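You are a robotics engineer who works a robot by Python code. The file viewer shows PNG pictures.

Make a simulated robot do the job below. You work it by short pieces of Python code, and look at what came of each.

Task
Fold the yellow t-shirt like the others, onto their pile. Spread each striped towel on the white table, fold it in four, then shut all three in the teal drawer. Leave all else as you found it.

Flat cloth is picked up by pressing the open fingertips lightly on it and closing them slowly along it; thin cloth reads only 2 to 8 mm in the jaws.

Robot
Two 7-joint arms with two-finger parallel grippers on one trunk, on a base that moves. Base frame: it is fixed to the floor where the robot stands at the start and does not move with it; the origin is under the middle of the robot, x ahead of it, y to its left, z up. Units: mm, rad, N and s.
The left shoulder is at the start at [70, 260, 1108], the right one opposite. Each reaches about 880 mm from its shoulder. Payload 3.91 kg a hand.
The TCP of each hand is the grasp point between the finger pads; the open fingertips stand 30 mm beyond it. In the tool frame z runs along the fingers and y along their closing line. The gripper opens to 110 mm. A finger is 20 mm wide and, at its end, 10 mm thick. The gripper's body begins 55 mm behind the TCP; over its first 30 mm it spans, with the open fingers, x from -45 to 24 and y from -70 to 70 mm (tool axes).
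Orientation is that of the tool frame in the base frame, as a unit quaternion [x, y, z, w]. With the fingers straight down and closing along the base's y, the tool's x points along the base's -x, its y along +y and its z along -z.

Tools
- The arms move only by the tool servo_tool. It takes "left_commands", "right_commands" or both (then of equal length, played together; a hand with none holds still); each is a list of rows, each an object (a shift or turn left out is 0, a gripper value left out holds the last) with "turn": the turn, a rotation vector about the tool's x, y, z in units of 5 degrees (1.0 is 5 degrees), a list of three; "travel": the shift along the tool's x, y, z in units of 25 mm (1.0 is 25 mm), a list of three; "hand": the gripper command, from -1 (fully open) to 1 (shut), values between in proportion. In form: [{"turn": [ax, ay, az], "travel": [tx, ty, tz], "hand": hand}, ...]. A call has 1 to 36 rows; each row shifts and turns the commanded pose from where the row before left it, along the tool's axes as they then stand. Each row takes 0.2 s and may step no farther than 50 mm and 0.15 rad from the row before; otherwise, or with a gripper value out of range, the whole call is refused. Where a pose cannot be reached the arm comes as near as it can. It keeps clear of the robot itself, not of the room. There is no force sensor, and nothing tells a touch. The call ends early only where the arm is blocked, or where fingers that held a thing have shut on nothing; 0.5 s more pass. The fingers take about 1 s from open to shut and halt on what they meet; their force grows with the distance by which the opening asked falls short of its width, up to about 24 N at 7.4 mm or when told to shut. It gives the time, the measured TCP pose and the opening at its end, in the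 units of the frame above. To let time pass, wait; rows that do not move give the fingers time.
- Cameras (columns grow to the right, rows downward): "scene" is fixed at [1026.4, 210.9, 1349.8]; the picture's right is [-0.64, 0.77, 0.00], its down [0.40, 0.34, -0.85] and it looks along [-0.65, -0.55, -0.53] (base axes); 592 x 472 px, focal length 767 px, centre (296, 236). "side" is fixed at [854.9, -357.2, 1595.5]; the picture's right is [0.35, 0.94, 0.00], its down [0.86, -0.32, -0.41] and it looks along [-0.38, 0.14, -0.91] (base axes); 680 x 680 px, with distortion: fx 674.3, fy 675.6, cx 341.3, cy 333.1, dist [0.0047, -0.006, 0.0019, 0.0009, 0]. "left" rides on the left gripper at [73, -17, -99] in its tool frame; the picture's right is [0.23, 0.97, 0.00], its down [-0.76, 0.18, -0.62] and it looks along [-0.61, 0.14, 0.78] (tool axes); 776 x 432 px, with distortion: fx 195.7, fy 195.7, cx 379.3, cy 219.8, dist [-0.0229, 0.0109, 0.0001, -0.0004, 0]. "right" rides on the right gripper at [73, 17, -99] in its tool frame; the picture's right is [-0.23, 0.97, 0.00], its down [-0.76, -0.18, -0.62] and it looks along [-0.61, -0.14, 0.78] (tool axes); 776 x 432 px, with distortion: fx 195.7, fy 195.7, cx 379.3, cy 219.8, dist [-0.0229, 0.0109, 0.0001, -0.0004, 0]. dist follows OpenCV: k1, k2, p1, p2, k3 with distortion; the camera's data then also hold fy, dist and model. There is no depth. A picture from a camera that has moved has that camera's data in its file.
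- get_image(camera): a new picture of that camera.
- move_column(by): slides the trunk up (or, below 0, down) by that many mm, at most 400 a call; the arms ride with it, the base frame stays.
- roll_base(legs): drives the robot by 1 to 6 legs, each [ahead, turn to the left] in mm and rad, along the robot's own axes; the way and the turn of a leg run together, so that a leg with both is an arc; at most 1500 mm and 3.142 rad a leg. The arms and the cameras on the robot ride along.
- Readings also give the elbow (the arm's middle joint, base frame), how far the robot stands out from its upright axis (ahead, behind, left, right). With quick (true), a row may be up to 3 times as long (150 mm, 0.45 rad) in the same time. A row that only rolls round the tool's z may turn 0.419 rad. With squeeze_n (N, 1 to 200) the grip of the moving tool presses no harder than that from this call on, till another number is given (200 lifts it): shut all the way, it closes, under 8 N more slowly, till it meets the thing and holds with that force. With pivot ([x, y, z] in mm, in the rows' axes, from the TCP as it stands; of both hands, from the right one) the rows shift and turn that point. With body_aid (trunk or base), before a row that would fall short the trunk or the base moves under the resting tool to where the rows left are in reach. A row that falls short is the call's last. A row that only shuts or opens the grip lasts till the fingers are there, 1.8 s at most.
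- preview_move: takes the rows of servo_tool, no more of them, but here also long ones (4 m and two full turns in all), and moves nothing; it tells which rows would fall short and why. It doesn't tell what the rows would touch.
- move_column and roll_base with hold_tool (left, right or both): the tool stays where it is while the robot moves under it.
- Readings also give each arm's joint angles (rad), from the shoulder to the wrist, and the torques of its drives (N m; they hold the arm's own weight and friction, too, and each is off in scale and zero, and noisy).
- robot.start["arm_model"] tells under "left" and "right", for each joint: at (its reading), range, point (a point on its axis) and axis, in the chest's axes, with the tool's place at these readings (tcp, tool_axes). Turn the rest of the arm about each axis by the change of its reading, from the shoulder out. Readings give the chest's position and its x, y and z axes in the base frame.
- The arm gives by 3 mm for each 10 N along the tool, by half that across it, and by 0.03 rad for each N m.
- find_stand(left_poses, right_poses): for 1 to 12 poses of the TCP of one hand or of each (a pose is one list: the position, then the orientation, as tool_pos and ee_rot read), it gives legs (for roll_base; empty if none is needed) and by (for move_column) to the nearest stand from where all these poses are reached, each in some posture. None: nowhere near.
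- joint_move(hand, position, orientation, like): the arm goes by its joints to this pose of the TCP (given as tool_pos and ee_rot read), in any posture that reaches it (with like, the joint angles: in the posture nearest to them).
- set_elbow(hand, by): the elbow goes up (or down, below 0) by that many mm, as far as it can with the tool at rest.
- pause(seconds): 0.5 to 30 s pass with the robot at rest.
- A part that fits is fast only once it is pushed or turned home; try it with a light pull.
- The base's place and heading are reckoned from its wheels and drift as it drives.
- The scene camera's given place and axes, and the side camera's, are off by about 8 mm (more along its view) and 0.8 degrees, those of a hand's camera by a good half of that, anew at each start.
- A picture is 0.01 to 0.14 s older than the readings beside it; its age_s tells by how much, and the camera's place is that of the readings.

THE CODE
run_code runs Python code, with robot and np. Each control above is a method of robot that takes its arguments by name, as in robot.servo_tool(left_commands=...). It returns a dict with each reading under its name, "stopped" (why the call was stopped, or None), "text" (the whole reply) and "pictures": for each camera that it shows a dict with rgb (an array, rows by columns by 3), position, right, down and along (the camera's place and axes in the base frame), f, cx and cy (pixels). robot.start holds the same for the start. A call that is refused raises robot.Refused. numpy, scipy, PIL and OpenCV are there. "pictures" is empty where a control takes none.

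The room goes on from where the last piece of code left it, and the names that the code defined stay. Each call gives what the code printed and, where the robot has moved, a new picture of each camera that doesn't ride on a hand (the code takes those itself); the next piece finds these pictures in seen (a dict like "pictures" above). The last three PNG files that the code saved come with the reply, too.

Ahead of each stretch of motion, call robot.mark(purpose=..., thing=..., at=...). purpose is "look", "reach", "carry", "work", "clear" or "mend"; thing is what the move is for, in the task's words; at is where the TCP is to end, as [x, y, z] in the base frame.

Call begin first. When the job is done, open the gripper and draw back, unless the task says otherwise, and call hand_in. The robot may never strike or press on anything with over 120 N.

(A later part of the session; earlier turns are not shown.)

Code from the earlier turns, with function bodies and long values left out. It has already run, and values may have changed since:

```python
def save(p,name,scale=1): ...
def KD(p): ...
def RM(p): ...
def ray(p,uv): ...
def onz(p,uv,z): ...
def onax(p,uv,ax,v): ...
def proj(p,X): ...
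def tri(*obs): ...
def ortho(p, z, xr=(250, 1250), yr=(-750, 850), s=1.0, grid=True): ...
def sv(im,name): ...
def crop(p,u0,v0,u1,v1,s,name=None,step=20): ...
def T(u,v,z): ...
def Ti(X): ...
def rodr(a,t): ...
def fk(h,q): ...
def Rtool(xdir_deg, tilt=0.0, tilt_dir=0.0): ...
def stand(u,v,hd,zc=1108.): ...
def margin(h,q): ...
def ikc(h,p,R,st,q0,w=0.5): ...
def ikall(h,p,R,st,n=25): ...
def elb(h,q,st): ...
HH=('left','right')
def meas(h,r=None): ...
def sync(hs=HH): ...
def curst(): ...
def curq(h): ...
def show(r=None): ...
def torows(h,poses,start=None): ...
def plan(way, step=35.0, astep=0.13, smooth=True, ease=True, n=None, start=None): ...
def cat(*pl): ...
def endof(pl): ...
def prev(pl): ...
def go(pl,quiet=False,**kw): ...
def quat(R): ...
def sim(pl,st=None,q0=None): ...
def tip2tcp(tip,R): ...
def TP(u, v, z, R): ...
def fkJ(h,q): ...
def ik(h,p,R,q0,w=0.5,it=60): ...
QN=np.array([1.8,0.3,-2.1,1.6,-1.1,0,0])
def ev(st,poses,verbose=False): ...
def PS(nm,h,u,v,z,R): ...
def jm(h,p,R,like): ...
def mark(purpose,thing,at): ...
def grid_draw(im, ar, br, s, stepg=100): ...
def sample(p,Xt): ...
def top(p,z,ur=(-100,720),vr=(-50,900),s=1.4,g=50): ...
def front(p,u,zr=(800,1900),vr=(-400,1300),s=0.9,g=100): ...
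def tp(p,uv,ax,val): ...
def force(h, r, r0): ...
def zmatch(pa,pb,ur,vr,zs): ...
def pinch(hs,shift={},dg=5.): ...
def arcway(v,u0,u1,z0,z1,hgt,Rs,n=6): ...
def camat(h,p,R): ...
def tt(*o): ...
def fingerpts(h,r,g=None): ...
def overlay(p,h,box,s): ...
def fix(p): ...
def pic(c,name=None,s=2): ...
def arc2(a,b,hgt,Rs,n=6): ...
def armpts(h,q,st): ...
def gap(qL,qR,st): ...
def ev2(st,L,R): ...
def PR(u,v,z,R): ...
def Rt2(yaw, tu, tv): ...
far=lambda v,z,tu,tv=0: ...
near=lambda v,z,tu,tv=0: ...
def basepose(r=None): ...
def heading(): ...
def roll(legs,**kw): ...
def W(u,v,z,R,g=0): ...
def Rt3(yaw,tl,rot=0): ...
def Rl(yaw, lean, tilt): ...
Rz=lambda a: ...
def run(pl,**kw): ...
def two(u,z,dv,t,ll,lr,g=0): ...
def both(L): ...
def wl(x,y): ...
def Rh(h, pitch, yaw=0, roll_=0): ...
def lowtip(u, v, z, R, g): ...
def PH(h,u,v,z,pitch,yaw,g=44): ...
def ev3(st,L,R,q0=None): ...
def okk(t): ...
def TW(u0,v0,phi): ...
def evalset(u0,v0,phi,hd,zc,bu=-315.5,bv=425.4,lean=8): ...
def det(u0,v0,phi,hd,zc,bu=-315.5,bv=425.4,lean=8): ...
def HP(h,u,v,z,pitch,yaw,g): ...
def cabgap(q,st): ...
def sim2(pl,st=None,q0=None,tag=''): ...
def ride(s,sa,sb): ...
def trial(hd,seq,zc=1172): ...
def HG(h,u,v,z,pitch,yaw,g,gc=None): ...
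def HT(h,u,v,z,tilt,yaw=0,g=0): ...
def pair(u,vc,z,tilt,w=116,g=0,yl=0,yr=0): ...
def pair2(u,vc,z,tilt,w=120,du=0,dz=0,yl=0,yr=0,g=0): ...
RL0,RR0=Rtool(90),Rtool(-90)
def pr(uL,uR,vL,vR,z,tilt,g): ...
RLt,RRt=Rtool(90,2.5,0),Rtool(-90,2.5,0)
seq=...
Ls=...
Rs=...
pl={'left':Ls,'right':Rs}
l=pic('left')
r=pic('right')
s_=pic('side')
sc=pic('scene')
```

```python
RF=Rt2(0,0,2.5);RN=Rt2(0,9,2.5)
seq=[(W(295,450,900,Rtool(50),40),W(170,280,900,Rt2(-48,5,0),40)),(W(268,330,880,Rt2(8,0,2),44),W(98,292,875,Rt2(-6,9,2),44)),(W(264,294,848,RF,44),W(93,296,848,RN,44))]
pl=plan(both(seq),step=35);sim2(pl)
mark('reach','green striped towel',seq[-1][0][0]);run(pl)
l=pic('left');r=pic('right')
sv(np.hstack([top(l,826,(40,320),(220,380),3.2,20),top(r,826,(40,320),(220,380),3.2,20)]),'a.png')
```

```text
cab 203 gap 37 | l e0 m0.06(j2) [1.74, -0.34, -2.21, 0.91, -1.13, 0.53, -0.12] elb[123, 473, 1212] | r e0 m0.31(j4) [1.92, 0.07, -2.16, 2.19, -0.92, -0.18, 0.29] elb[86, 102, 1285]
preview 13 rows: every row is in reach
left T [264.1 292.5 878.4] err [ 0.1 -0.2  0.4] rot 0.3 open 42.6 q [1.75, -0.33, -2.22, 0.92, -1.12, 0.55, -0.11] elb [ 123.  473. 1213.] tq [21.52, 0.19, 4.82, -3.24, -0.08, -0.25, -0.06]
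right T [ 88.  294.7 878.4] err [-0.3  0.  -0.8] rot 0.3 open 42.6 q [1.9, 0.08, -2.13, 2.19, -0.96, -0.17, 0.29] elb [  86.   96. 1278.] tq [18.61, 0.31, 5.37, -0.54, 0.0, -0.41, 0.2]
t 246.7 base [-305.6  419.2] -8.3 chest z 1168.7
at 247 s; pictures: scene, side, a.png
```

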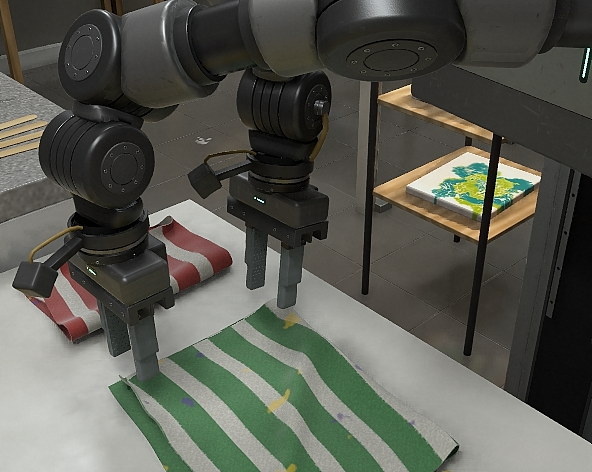

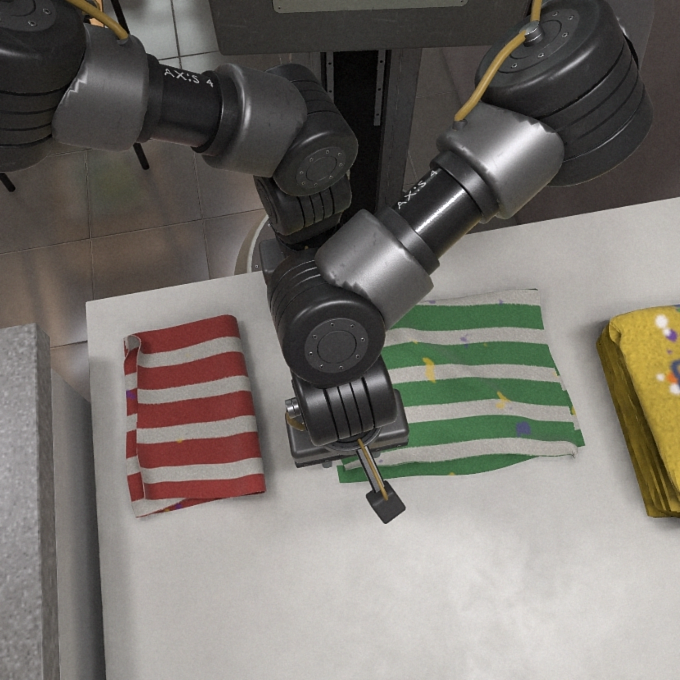

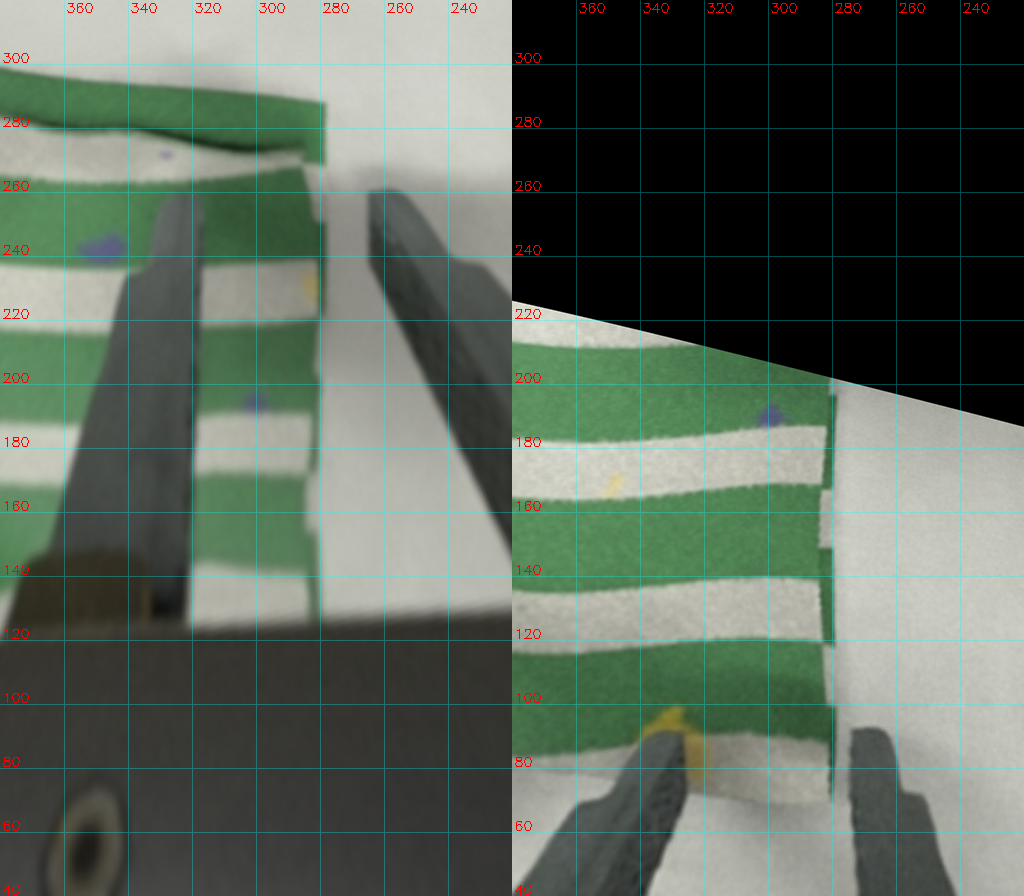

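```python
pl=plan(both([(W(254,297,832,RF,46),W(91,298,832,RN,46)),(W(254,297,819.7,RF,46),W(91,298,819.7,RN,46))]),step=14)
mark('reach','green striped towel',pl['left'][-1][0]);run(pl)
l1=pic('left');r1=pic('right')
pl=pinch(HH,{'left':(0,22,-2),'right':(0,22,-2)},dg=4.5);go(pl)
l=pic('left');r=pic('right')
sv(np.vstack([np.hstack([crop(l1,320,130,450,240,4.5),crop(r1,320,130,450,240,4.5)]),np.hstack([crop(l,320,130,450,240,4.5),crop(r,320,130,450,240,4.5)])]),'a.png');crop(pic('scene'),60,220,480,472,2.6,'c.png')
```

```text
preview 4 rows: every row is in reach
left T [253.7 295.5 851.2] err [-0.3 -0.2  1.5] rot 0.3 open 45.5 q [1.69, -0.31, -2.17, 0.96, -1.13, 0.44, -0.1] elb [ 129.  479. 1195.] tq [19.74, 0.39, 4.19, -1.97, -0.42, -0.19, -0.18]
right T [ 86.2 297.  852.2] err [-0.1  0.3  1.3] rot 0.2 open 45.5 q [1.84, 0.05, -2.17, 2.16, -0.94, -0.23, 0.28] elb [  94.  107. 1257.] tq [17.73, 0.02, 4.41, 0.13, 0.13, -0.15, 0.18]
t 248.1 base [-305.6  419.2] -8.3 chest z 1171.5
left T [253.  314.1 851.6] err [-1.  -1.4  3.7] rot 0.4 open 7.6 q [1.7, -0.25, -2.14, 1.06, -1.13, 0.39, -0.08] elb [ 140.  501. 1200.] tq [17.16, -0.25, 3.3, -1.8, -0.61, -0.2, -0.13]
right T [ 85.4 315.8 852.3] err [-0.9 -0.7  3.2] rot 0.4 open 5.3 q [1.84, 0.01, -2.15, 2.13, -0.95, -0.23, 0.31] elb [  96.  124. 1255.] tq [15.91, -0.12, 3.59, -0.49, 0.41, -0.2, 0.1]
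t 250.8 base [-305.6  419.2] -8.3 chest z 1171.3
at 251 s; pictures: scene, side, a.png, c.png
```

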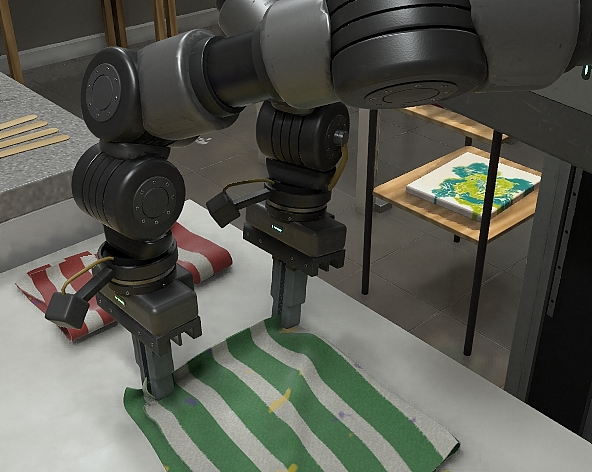

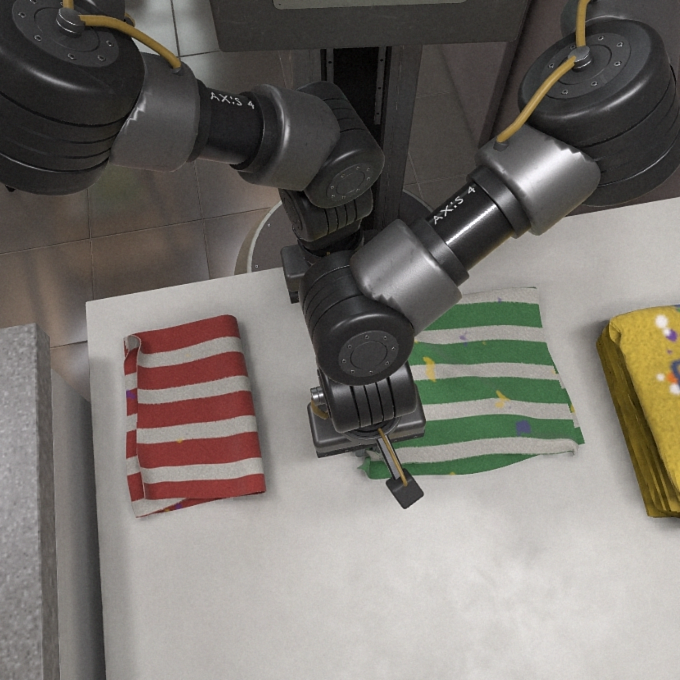

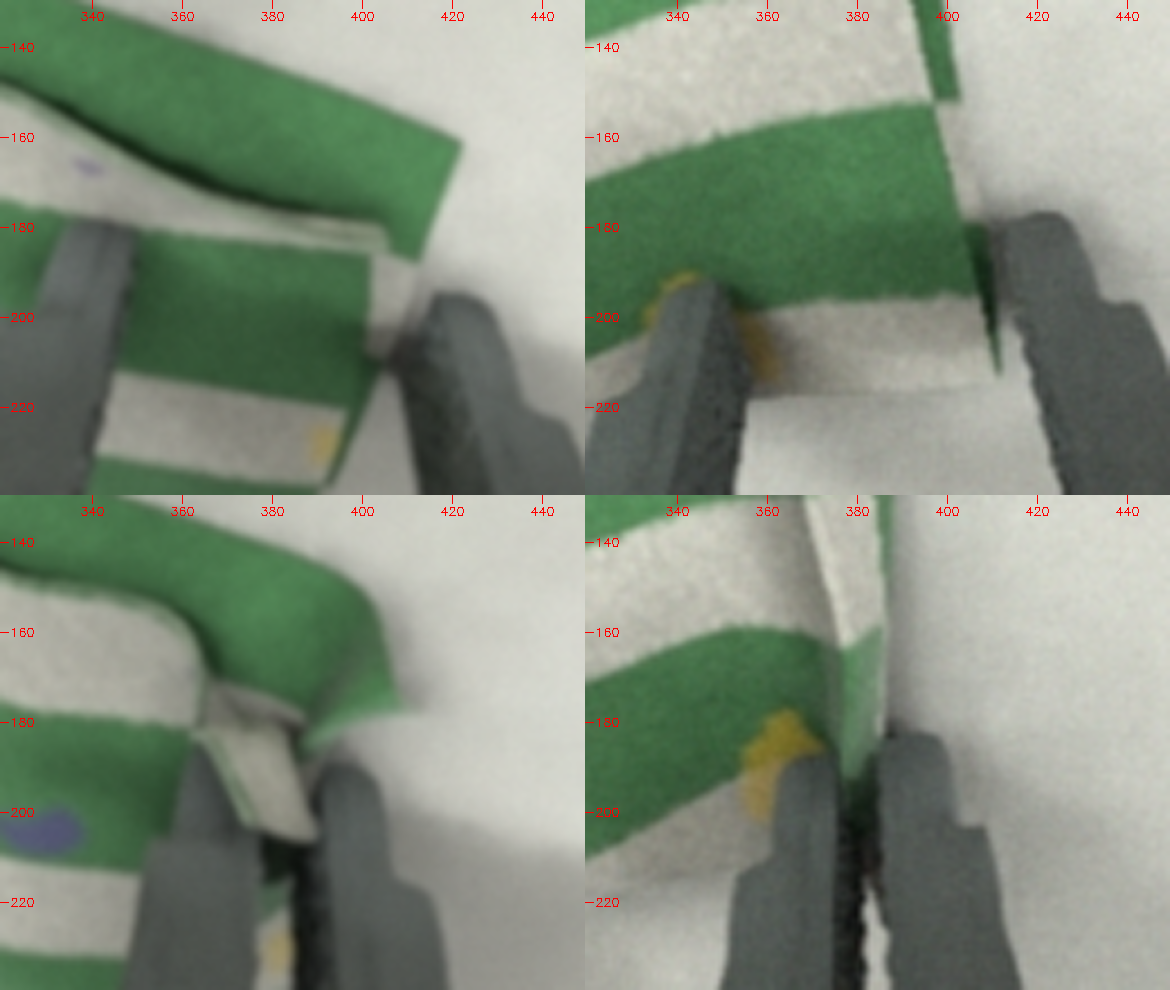

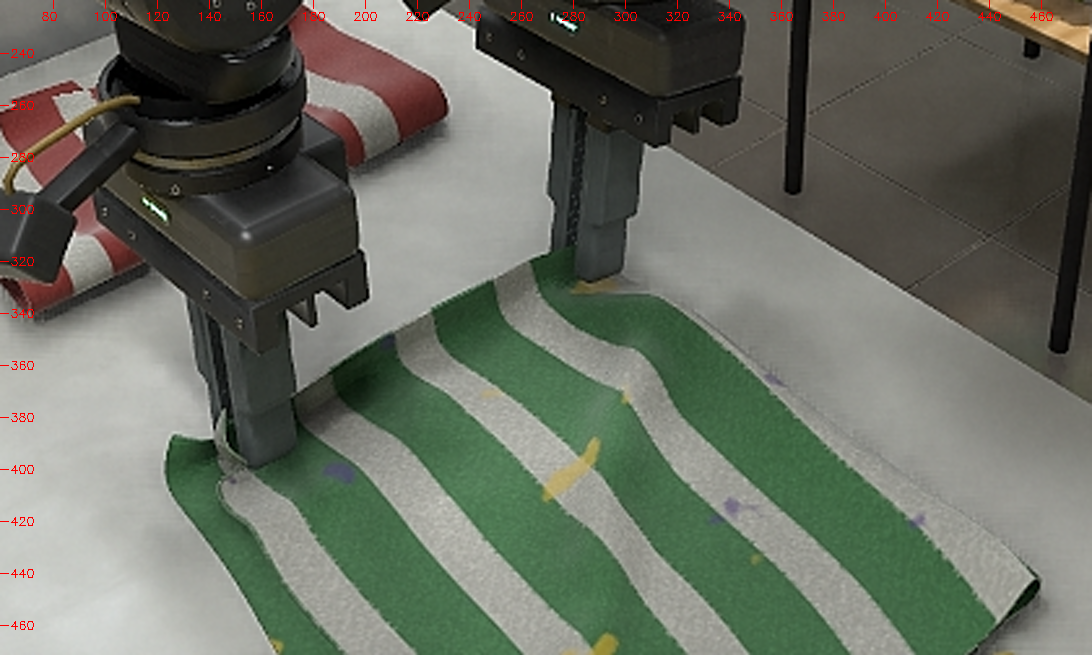

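```python
RF1=Rt2(0,0,0);RN1=Rt2(0,9,0)
seq=[(W(254,323,850,RF),W(91,324,850,RN)),(W(256,355,898,RF1),W(94,356,898,RN1)),(W(259,398,925,RF1),W(98,398,925,RN1))]
mark('work','green striped towel',seq[-1][1][0])
pl=plan(both(seq),step=22);sim2(pl);run(pl)
l=pic('left');r=pic('right');save(l,'a.png',1.4);save(r,'b.png',1.4);sc=pic('scene');crop(sc,60,220,480,472,2.6,'c.png')
for hd in (2,4,6):
    st=stand(-305.6,419.2,hd,1172)
    print(hd,'land',[ev2(st,PR(268,v,834,RF1),PR(110,v,834,RN1)) for v in (530,565)])
    for (u,v) in ((88,690),(130,690),(88,650),(130,660)):
        for R in (Rtool(0),Rtool(0,-10,0)):
            q,e=ikc('left',TP(u,v,825,R),R,st,QN);print('   B',u,v,round(e),margin('left',q).min().round(2),elb('left',q,st).round(),round(cabgap(q,st)),end=';')
        print()
    for v in (820,660,520):
        R=Rtool(0,90,0);q,e=ikc('left',T(550,v,1403),R,st,QN);print('   rail',v,round(e),q.round(2),margin('left',q).min().round(2),elb('left',q,st).round(),round(cabgap(q,st)))
```

```text
cab 213 gap 35 | l e0 m0.16(j2) [1.96, 0.03, -2.13, 1.45, -1.07, 0.45, 0.0] elb[149, 602, 1301] | r e0 m0.25(j2) [2.04, -0.15, -1.91, 2.0, -1.08, 0.12, 0.42] elb[69, 190, 1330]
preview 8 rows: every row is in reach
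left T [258.7 398.  955.4] err [-0.3 -0.   0.4] rot 0.1 open 6.2 q [1.9, 0.06, -2.0, 1.44, -1.21, 0.38, -0.05] elb [ 159.  611. 1282.] tq [21.6, -0.76, 6.41, -2.75, -0.15, -0.16, -0.2]
right T [ 93.3 397.6 954.9] err [-0.  -0.4 -1.3] rot 0.2 open 4.8 q [2.06, -0.16, -1.94, 2.01, -1.03, 0.12, 0.43] elb [  67.  194. 1337.] tq [17.82, 4.38, 4.93, -2.91, -0.07, -0.27, 0.04]
t 252.9 base [-305.6  419.2] -8.3 chest z 1172.1
2 land [(0.39, 0.08, 32), (0.39, 0.02, 32)]
   B 88 690 0 0.27 [  64.  895. 1232.] 32;   B 88 690 0 0.36 [  70.  884. 1233.] 41;
   B 130 690 0 0.39 [  69.  886. 1234.] 40;   B 130 690 0 0.36 [  79.  870. 1234.] 54;
   B 88 650 0 0.27 [  87.  855. 1234.] 68;   B 88 650 0 0.39 [  90.  850. 1234.] 72;
   B 130 660 0 0.39 [  84.  861. 1234.] 63;   B 130 660 0 0.38 [  91.  847. 1235.] 75;
   rail 820 0 [ 2.12  0.46 -2.08  0.74 -0.26 -0.05 -1.08] 0.49 [  57.  836. 1343.] 71
   rail 660 0 [ 2.17  0.24 -2.11  0.86 -0.39 -0.29 -0.88] 0.46 [  71.  757. 1369.] 142
   rail 520 0 [ 2.13 -0.08 -2.11  0.6  -0.52 -0.28 -0.77] 0.32 [  83.  635. 1358.] 200
4 land [(0.39, 0.11, 32), (0.39, 0.03, 32)]
   B 88 690 0 0.3 [  57.  893. 1233.] 31;   B 88 690 0 0.37 [  64.  882. 1235.] 42;
   B 130 690 0 0.4 [  63.  884. 1235.] 40;   B 130 690 0 0.37 [  73.  867. 1235.] 55;
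   B 88 650 0 0.3 [  79.  854. 1235.] 66;   B 88 650 0 0.39 [  82.  848. 1235.] 71;
   B 130 660 0 0.39 [  77.  859. 1234.] 62;   B 130 660 0 0.38 [  85.  843. 1236.] 75;
   rail 820 0 [ 2.09  0.38 -2.07  0.65 -0.25 -0.01 -1.07] 0.49 [  57.  823. 1339.] 81
   rail 660 0 [ 2.14  0.17 -2.1   0.78 -0.38 -0.24 -0.88] 0.46 [  68.  746. 1363.] 150
   rail 520 0 [ 2.08 -0.15 -2.    0.45 -0.5  -0.26 -0.91] 0.25 [  81.  621. 1340.] 198
6 land [(0.38, 0.14, 32), (0.39, 0.06, 32)]
   B 88 690 0 0.33 [  50.  892. 1234.] 26;   B 88 690 0 0.38 [  57.  879. 1236.] 40;
   B 130 690 0 0.4 [  56.  881. 1235.] 37;   B 130 690 0 0.37 [  66.  863. 1236.] 56;
   B 88 650 0 0.34 [  71.  853. 1236.] 64;   B 88 650 0 0.39 [  75.  846. 1236.] 71;
   B 130 660 0 0.4 [  70.  857. 1234.] 61;   B 130 660 0 0.38 [  78.  840. 1236.] 76;
   rail 820 0 [ 2.06  0.3  -2.07  0.54 -0.24  0.05 -1.06] 0.49 [  59.  806. 1332.] 96
   rail 660 0 [ 2.12  0.1  -2.1   0.68 -0.36 -0.19 -0.88] 0.47 [  65.  733. 1356.] 159
   rail 520 0 [ 2.04 -0.33 -2.54  0.19 -0.43  0.09 -0.47] 0.02 [  75.  579. 1308.] 197
at 253 s; pictures: scene, side, a.png, b.png, c.png
```

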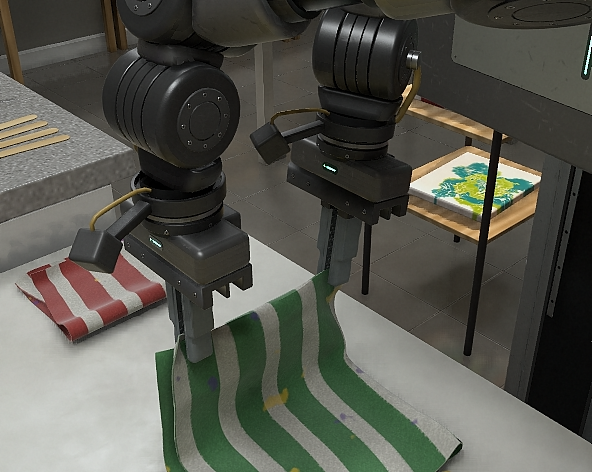

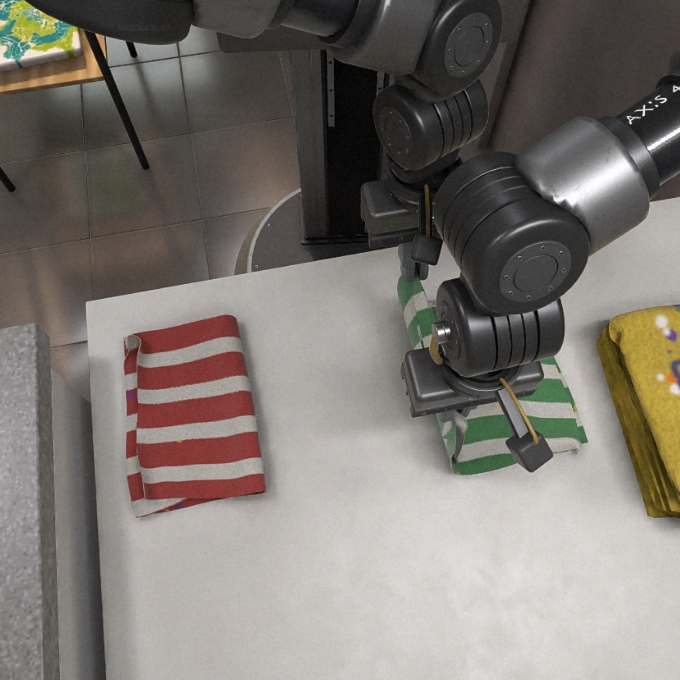

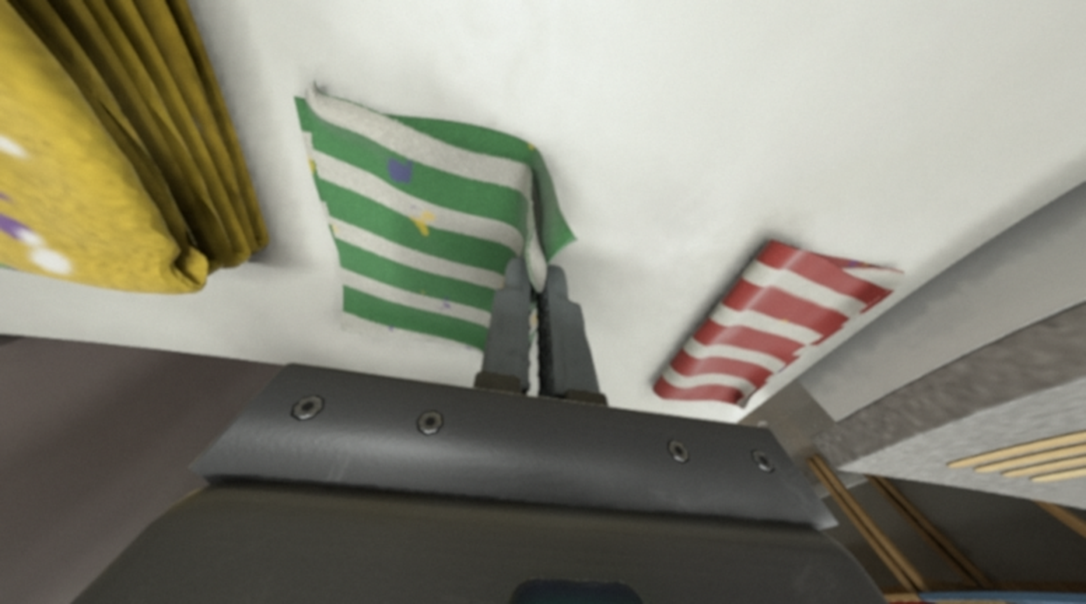

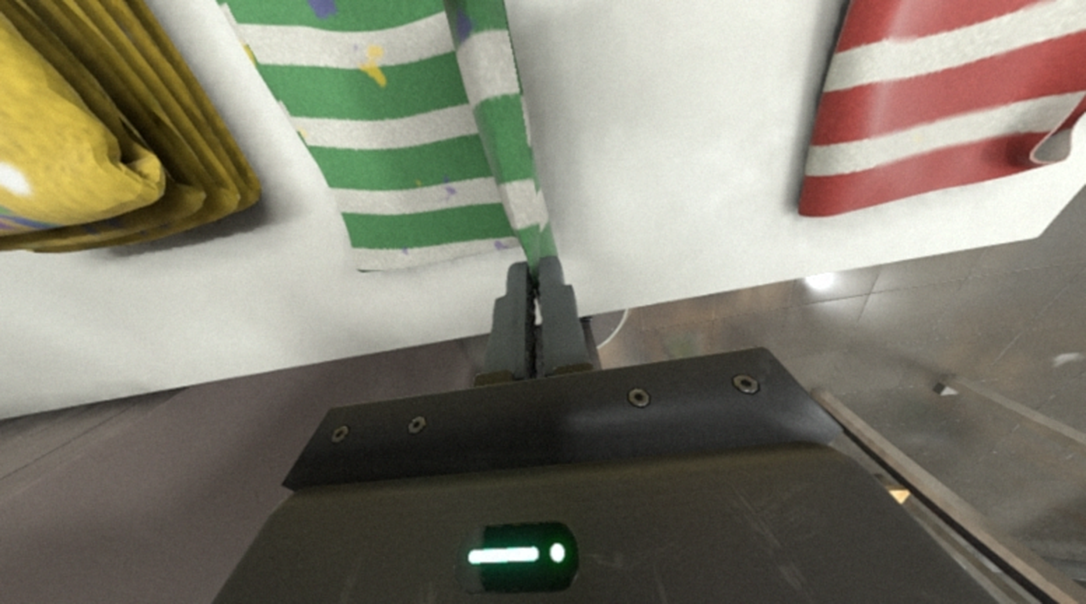

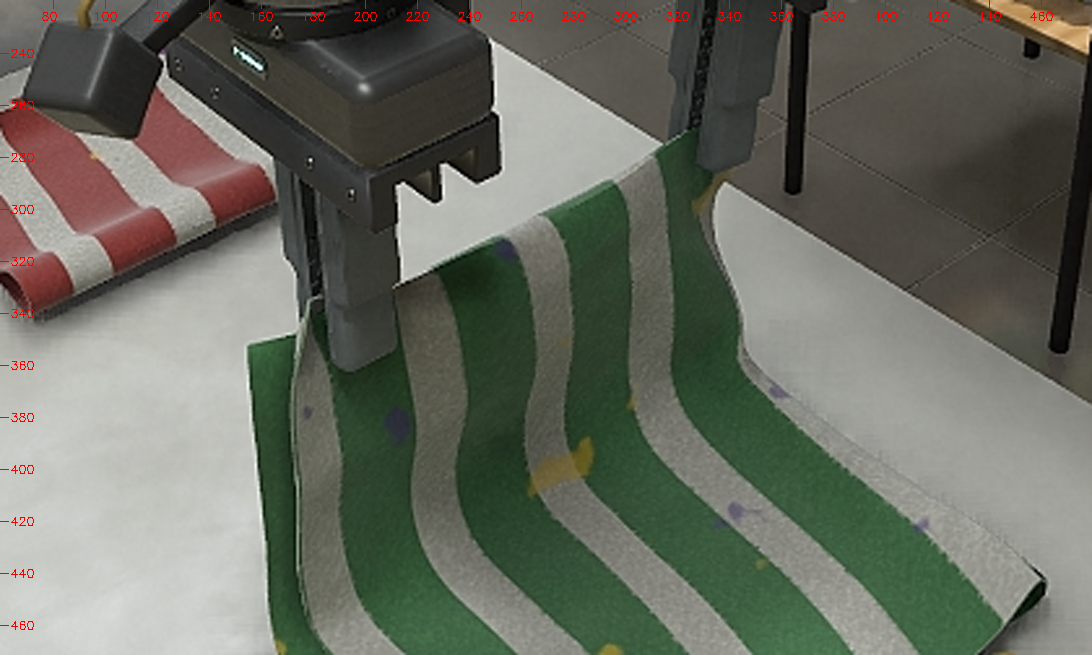

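```python
mark('work','green striped towel',TP(108,518,843,RN1))
roll([[0,np.radians(12.3)]],hold_tool='both');show()
seq=[(W(261,428,925,RF1),W(100,428,925,RN1)),(W(263,457,901,RF1),W(102,457,901,RN1)),(W(266,494,867,RF1),W(105,494,867,RN1)),(W(268,517,844,RF1),W(107,517,844,RN1))]
pl=plan(both(seq),step=20);sim2(pl);run(pl)
l=pic('left');r=pic('right');sc=pic('scene');crop(sc,170,220,590,472,2.6,'c.png')
sv(np.hstack([top(l,828,(40,340),(380,620),2.6,20),top(r,828,(40,340),(380,620),2.6,20)]),'a.png');save(r,'b.png',1.4)
```

```text
left T [259.1 397.4 954.7] err [0. 0. 0.] rot 0.0 open 6.2 q [1.88, -0.29, -2.06, 1.06, -1.2, 0.54, -0.26] elb [  97.  577. 1268.] tq [21.49, 1.76, 5.65, -3.5, 0.07, -0.32, -0.08]
right T [ 93.6 397.3 955.1] err [0. 0. 0.] rot 0.0 open 4.8 q [2.08, 0.02, -1.99, 2.22, -1.05, 0.05, 0.64] elb [ 118.  212. 1346.] tq [18.69, 2.45, 5.26, -1.33, -0.31, -0.23, 0.11]
t 255.7 base [-306.6  422.6] 4.2 chest z 1172.7
 cab 196 gap 34 | l e0 m0.13(j2) [1.79, -0.01, -2.17, 1.32, -1.03, 0.35, -0.28] elb[120, 682, 1237] | r e0 m0.14(j2) [1.81, -0.26, -1.97, 1.78, -1.15, -0.0, 0.52] elb[124, 318, 1246]
preview 9 rows: every row is in reach
left T [268.2 517.1 873.7] err [ 0.2  0.1 -0.3] rot 0.3 open 6.2 q [1.76, 0.0, -2.1, 1.3, -1.1, 0.32, -0.32] elb [ 122.  686. 1228.] tq [22.32, -1.03, 6.96, -2.1, -0.09, -0.21, -0.05]
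right T [102.1 516.4 875. ] err [-0.2 -0.6 -0.2] rot 0.2 open 4.8 q [1.89, -0.3, -2.06, 1.79, -1.02, 0.04, 0.56] elb [ 112.  329. 1269.] tq [19.03, 3.71, 5.76, -1.48, -0.19, -0.37, 0.15]
t 258.0 base [-306.6  422.6] 4.2 chest z 1172.6
at 258 s; pictures: scene, side, c.png, a.png, b.png
```

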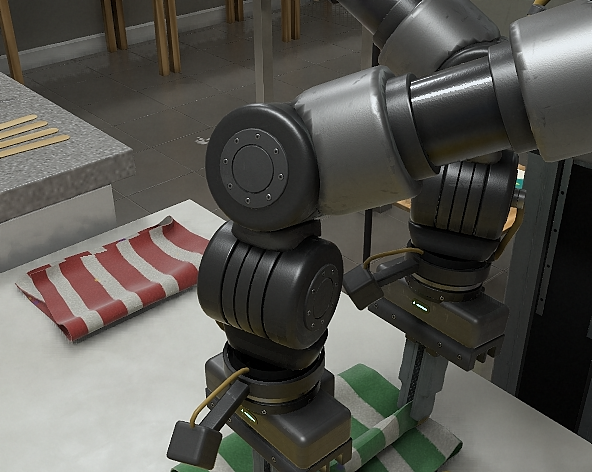

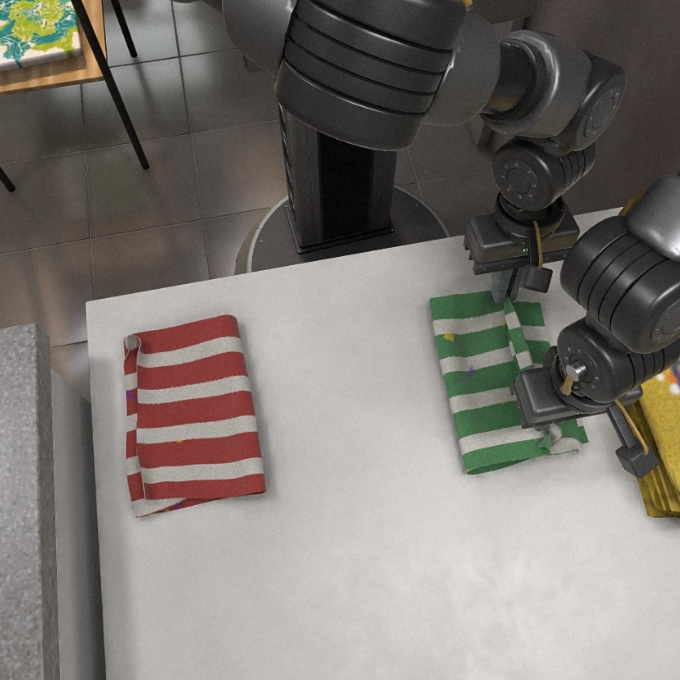

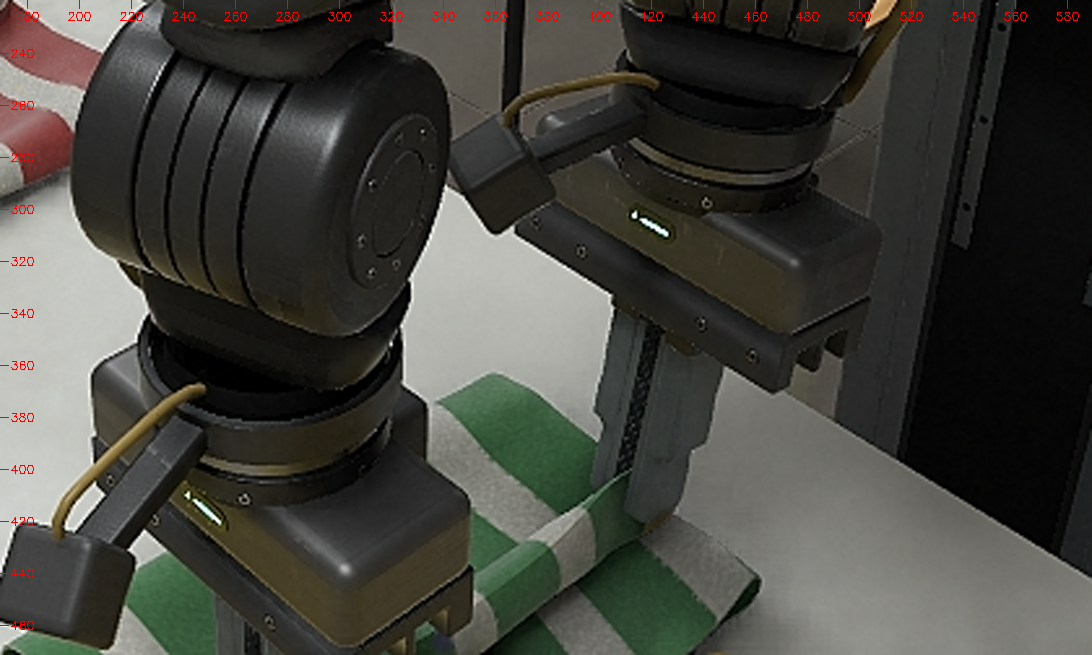

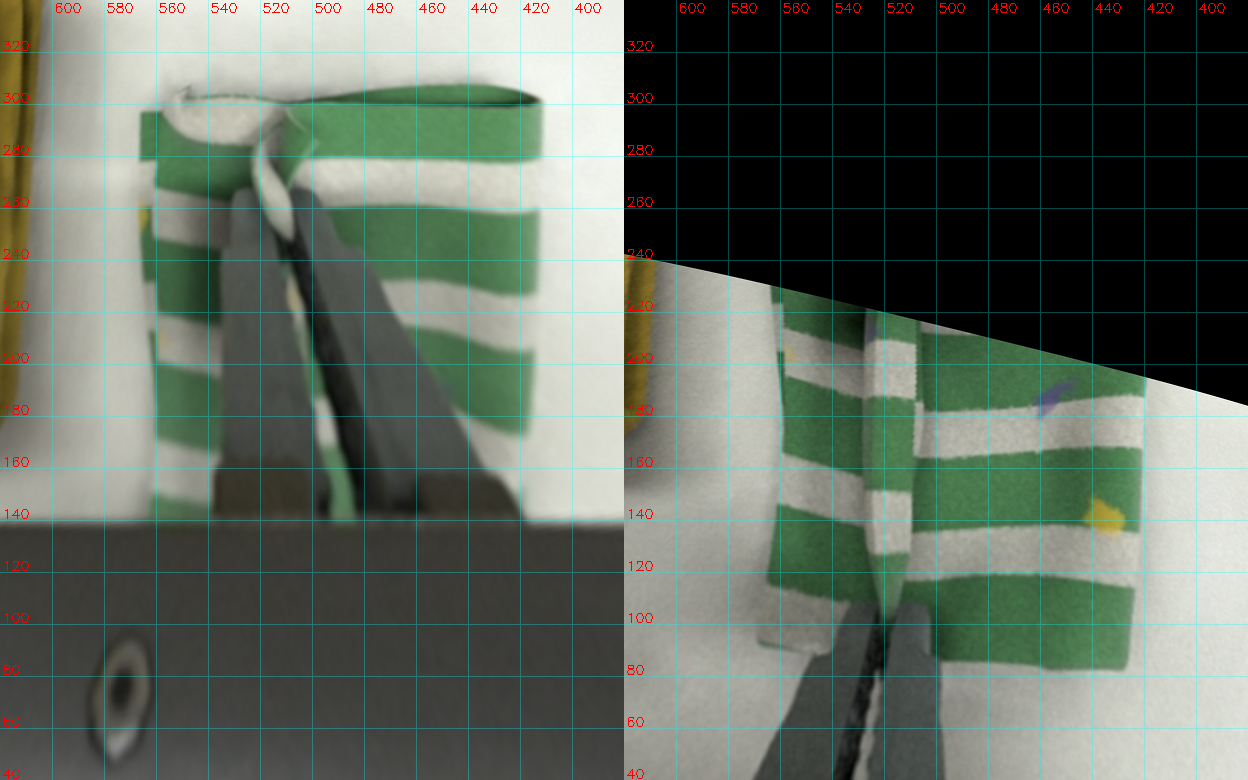

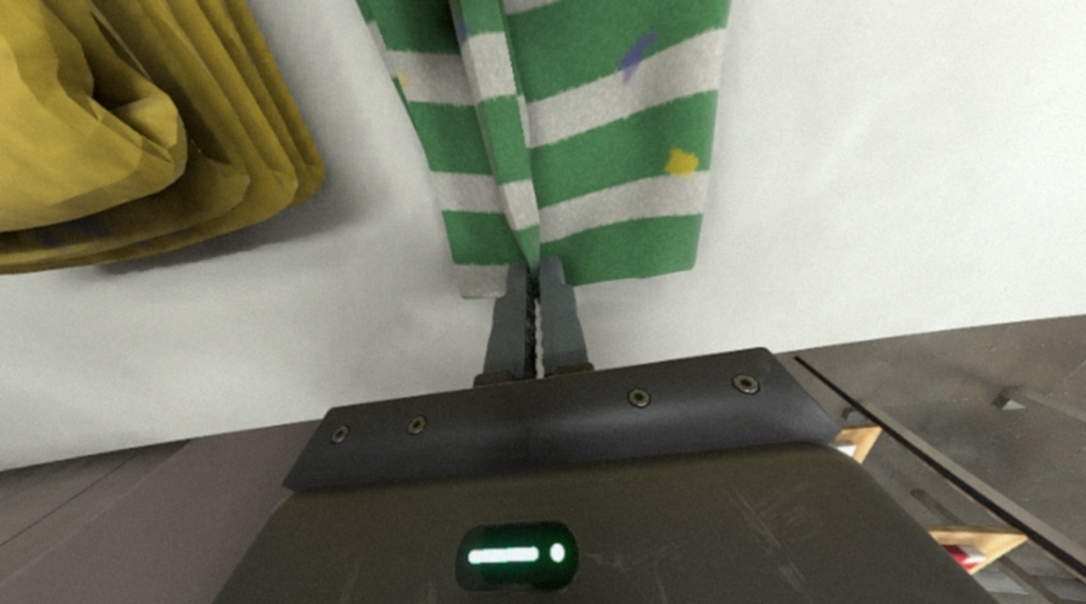

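```python
RFs=lambda a:Rt2(0,0,a);RNs=lambda a:Rt2(0,9,a)
Ls=[W(268,524,839,RF1),W(268,530,836,RF1),W(268,534,836,RF1,16),W(268,541,836,RF1,29),W(268,543,836,RF1,30),W(268,554,835,RFs(3),30),W(268,566,835,RFs(6),28),W(268,577,836,RFs(8),24),W(268,577,852,RFs(8),24),W(266,565,890,RFs(4),30)]
Rs=[W(108,520,839,RN1),W(109,523,836,RN1),W(109,527,836,RN1,16),W(109,534,836,RN1,29),W(109,536,836,RN1,30),W(109,550,835,RNs(3),30),W(109,564,835,RNs(6),28),W(109,577,836,RNs(8),24),W(108,577,852,RNs(8),24),W(105,555,890,RNs(4),30)]
pl={'left':Ls,'right':Rs};sim2(pl);assert prev(pl)
mark('work','green striped towel',Rs[1][0]);go({h:v[:2] for h,v in pl.items()},quiet=True)
mark('clear','green striped towel',Rs[-1][0]);go({h:v[2:] for h,v in pl.items()})
l=pic('left');r=pic('right');sc=pic('scene');crop(sc,170,220,590,472,2.6,'c.png')
sv(np.hstack([top(l,828,(40,340),(380,620),2.6,20),top(r,828,(40,340),(380,620),2.6,20)]),'a.png')
```

```text
cab 184 gap 32 | l e0 m0.33(j5) [1.9, 0.05, -2.18, 1.41, -1.1, 0.39, -0.3] elb[110, 707, 1277] | r e0 m0.10(j2) [1.88, -0.28, -1.88, 1.74, -1.15, 0.06, 0.51] elb[114, 323, 1272]
preview 10 rows: every row is in reach
left T [265.1 563.2 920.6] err [-0.9  0.3  0.7] rot 0.2 open 30.4 q [1.86, 0.08, -2.1, 1.39, -1.18, 0.35, -0.34] elb [ 113.  713. 1266.] tq [21.85, -0.22, 6.62, -2.14, -0.21, -0.32, -0.15]
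right T [ 99.8 553.2 921.3] err [-0.5  0.3  0.2] rot 0.1 open 30.1 q [1.92, -0.29, -1.92, 1.74, -1.09, 0.08, 0.54] elb [ 109.  327. 1283.] tq [18.29, 3.46, 6.06, -2.32, -0.17, -0.4, 0.08]
t 261.4 base [-306.6  422.6] 4.2 chest z 1172.8
at 261 s; pictures: scene, side, c.png, a.png
```

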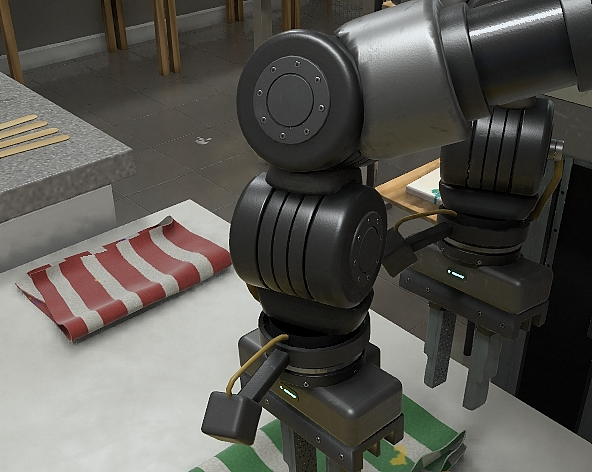

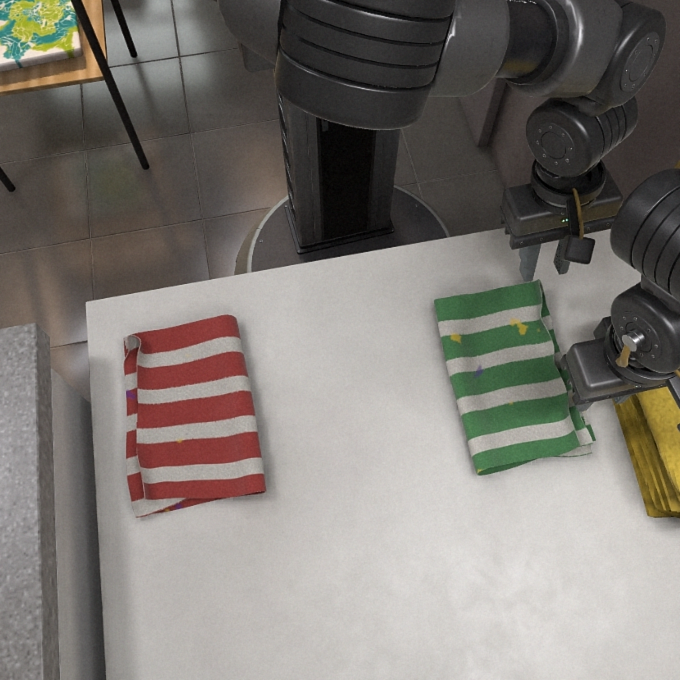

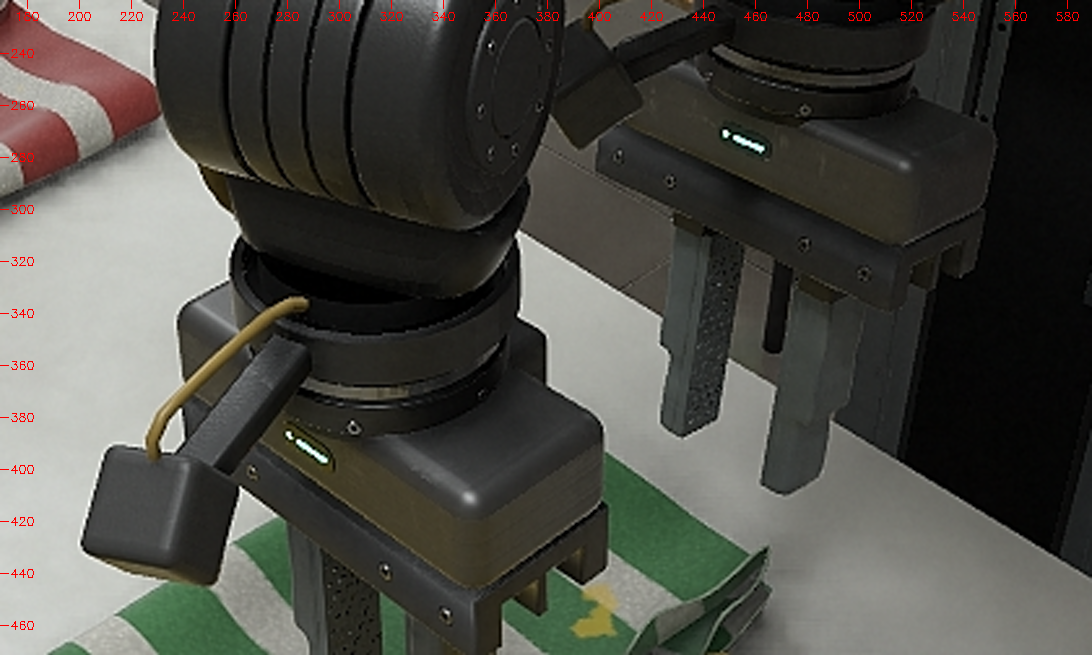

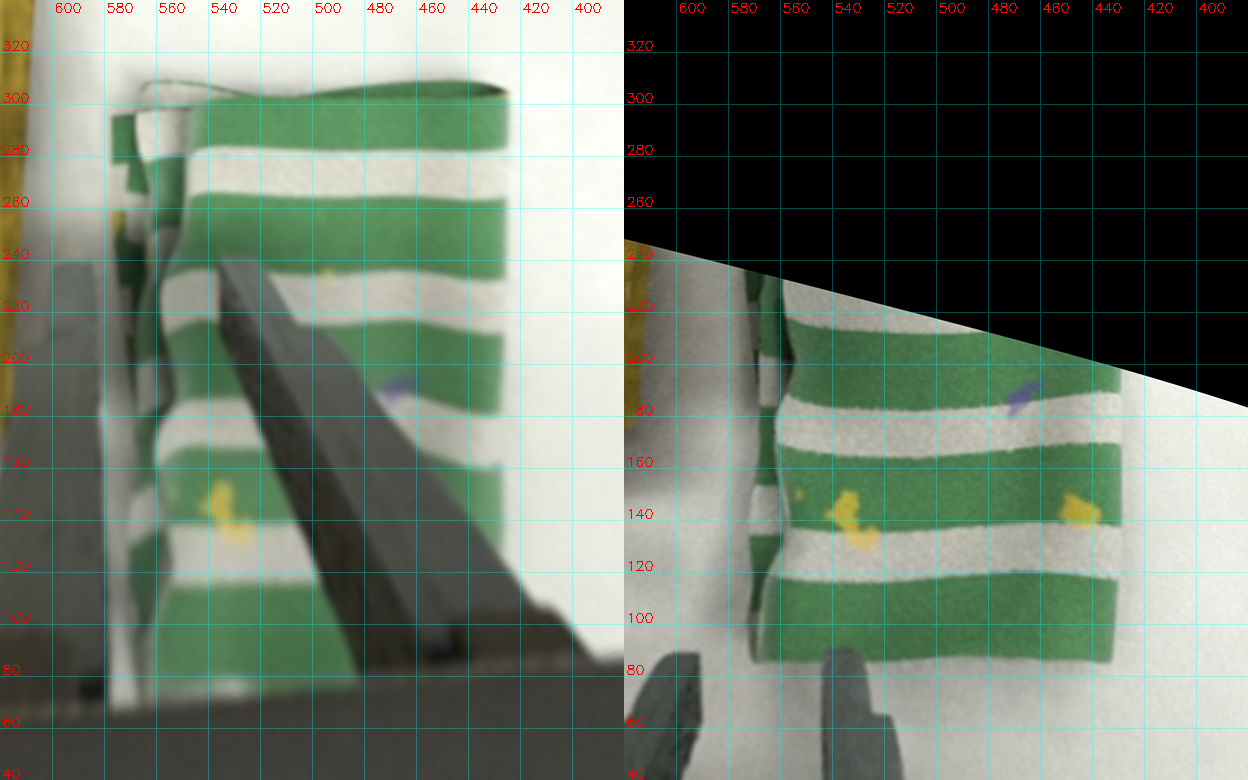

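```python
seq=[(W(255,555,895,Rtool(25),50),W(130,430,930,Rt2(-25,12,0),36)),(W(215,535,875,Rtool(70),88),HT('right',260,330,1010,40,15,40)),(W(196,526,846,Rtool(90),100),HT('right',370,310,1070,65,15,40))]
pl=plan(both(seq),step=38);sim2(pl)
mark('reach','green striped towel',TP(196,555,825,Rtool(90)));run(pl)
l=pic('left');sv(top(l,836,(40,340),(380,620),2.6,20),'a.png');sc=pic('scene');crop(sc,170,220,590,472,2.6,'c.png')
```

```text
cab 170 gap 42 | l e0 m0.37(j5) [1.81, 0.1, -2.08, 1.68, -1.06, 0.18, 1.5] elb[115, 723, 1247] | r e0 m0.16(j2) [2.05, 0.54, -2.08, 2.07, -0.76, -0.84, 1.14] elb[101, 18, 1315]
preview 16 rows: every row is in reach
left T [195.9 525.6 876.2] err [-0.1 -0.4  0.2] rot 0.4 open 98.4 q [1.74, 0.14, -1.95, 1.67, -1.2, 0.12, 1.45] elb [ 119.  735. 1222.] tq [20.43, -1.16, 7.66, -0.91, -0.03, -0.09, -0.09]
right T [ 343.7  302.1 1082.7] err [-0.  -0.8  0. ] rot 0.3 open 39.8 q [1.95, 0.58, -1.92, 2.06, -0.89, -0.85, 1.12] elb [ 107.    5. 1285.] tq [21.78, -2.29, 7.97, -1.94, 0.68, -0.91, 0.09]
t 265.1 base [-306.6  422.6] 4.2 chest z 1170.7
at 265 s; pictures: scene, side, a.png, c.png
```

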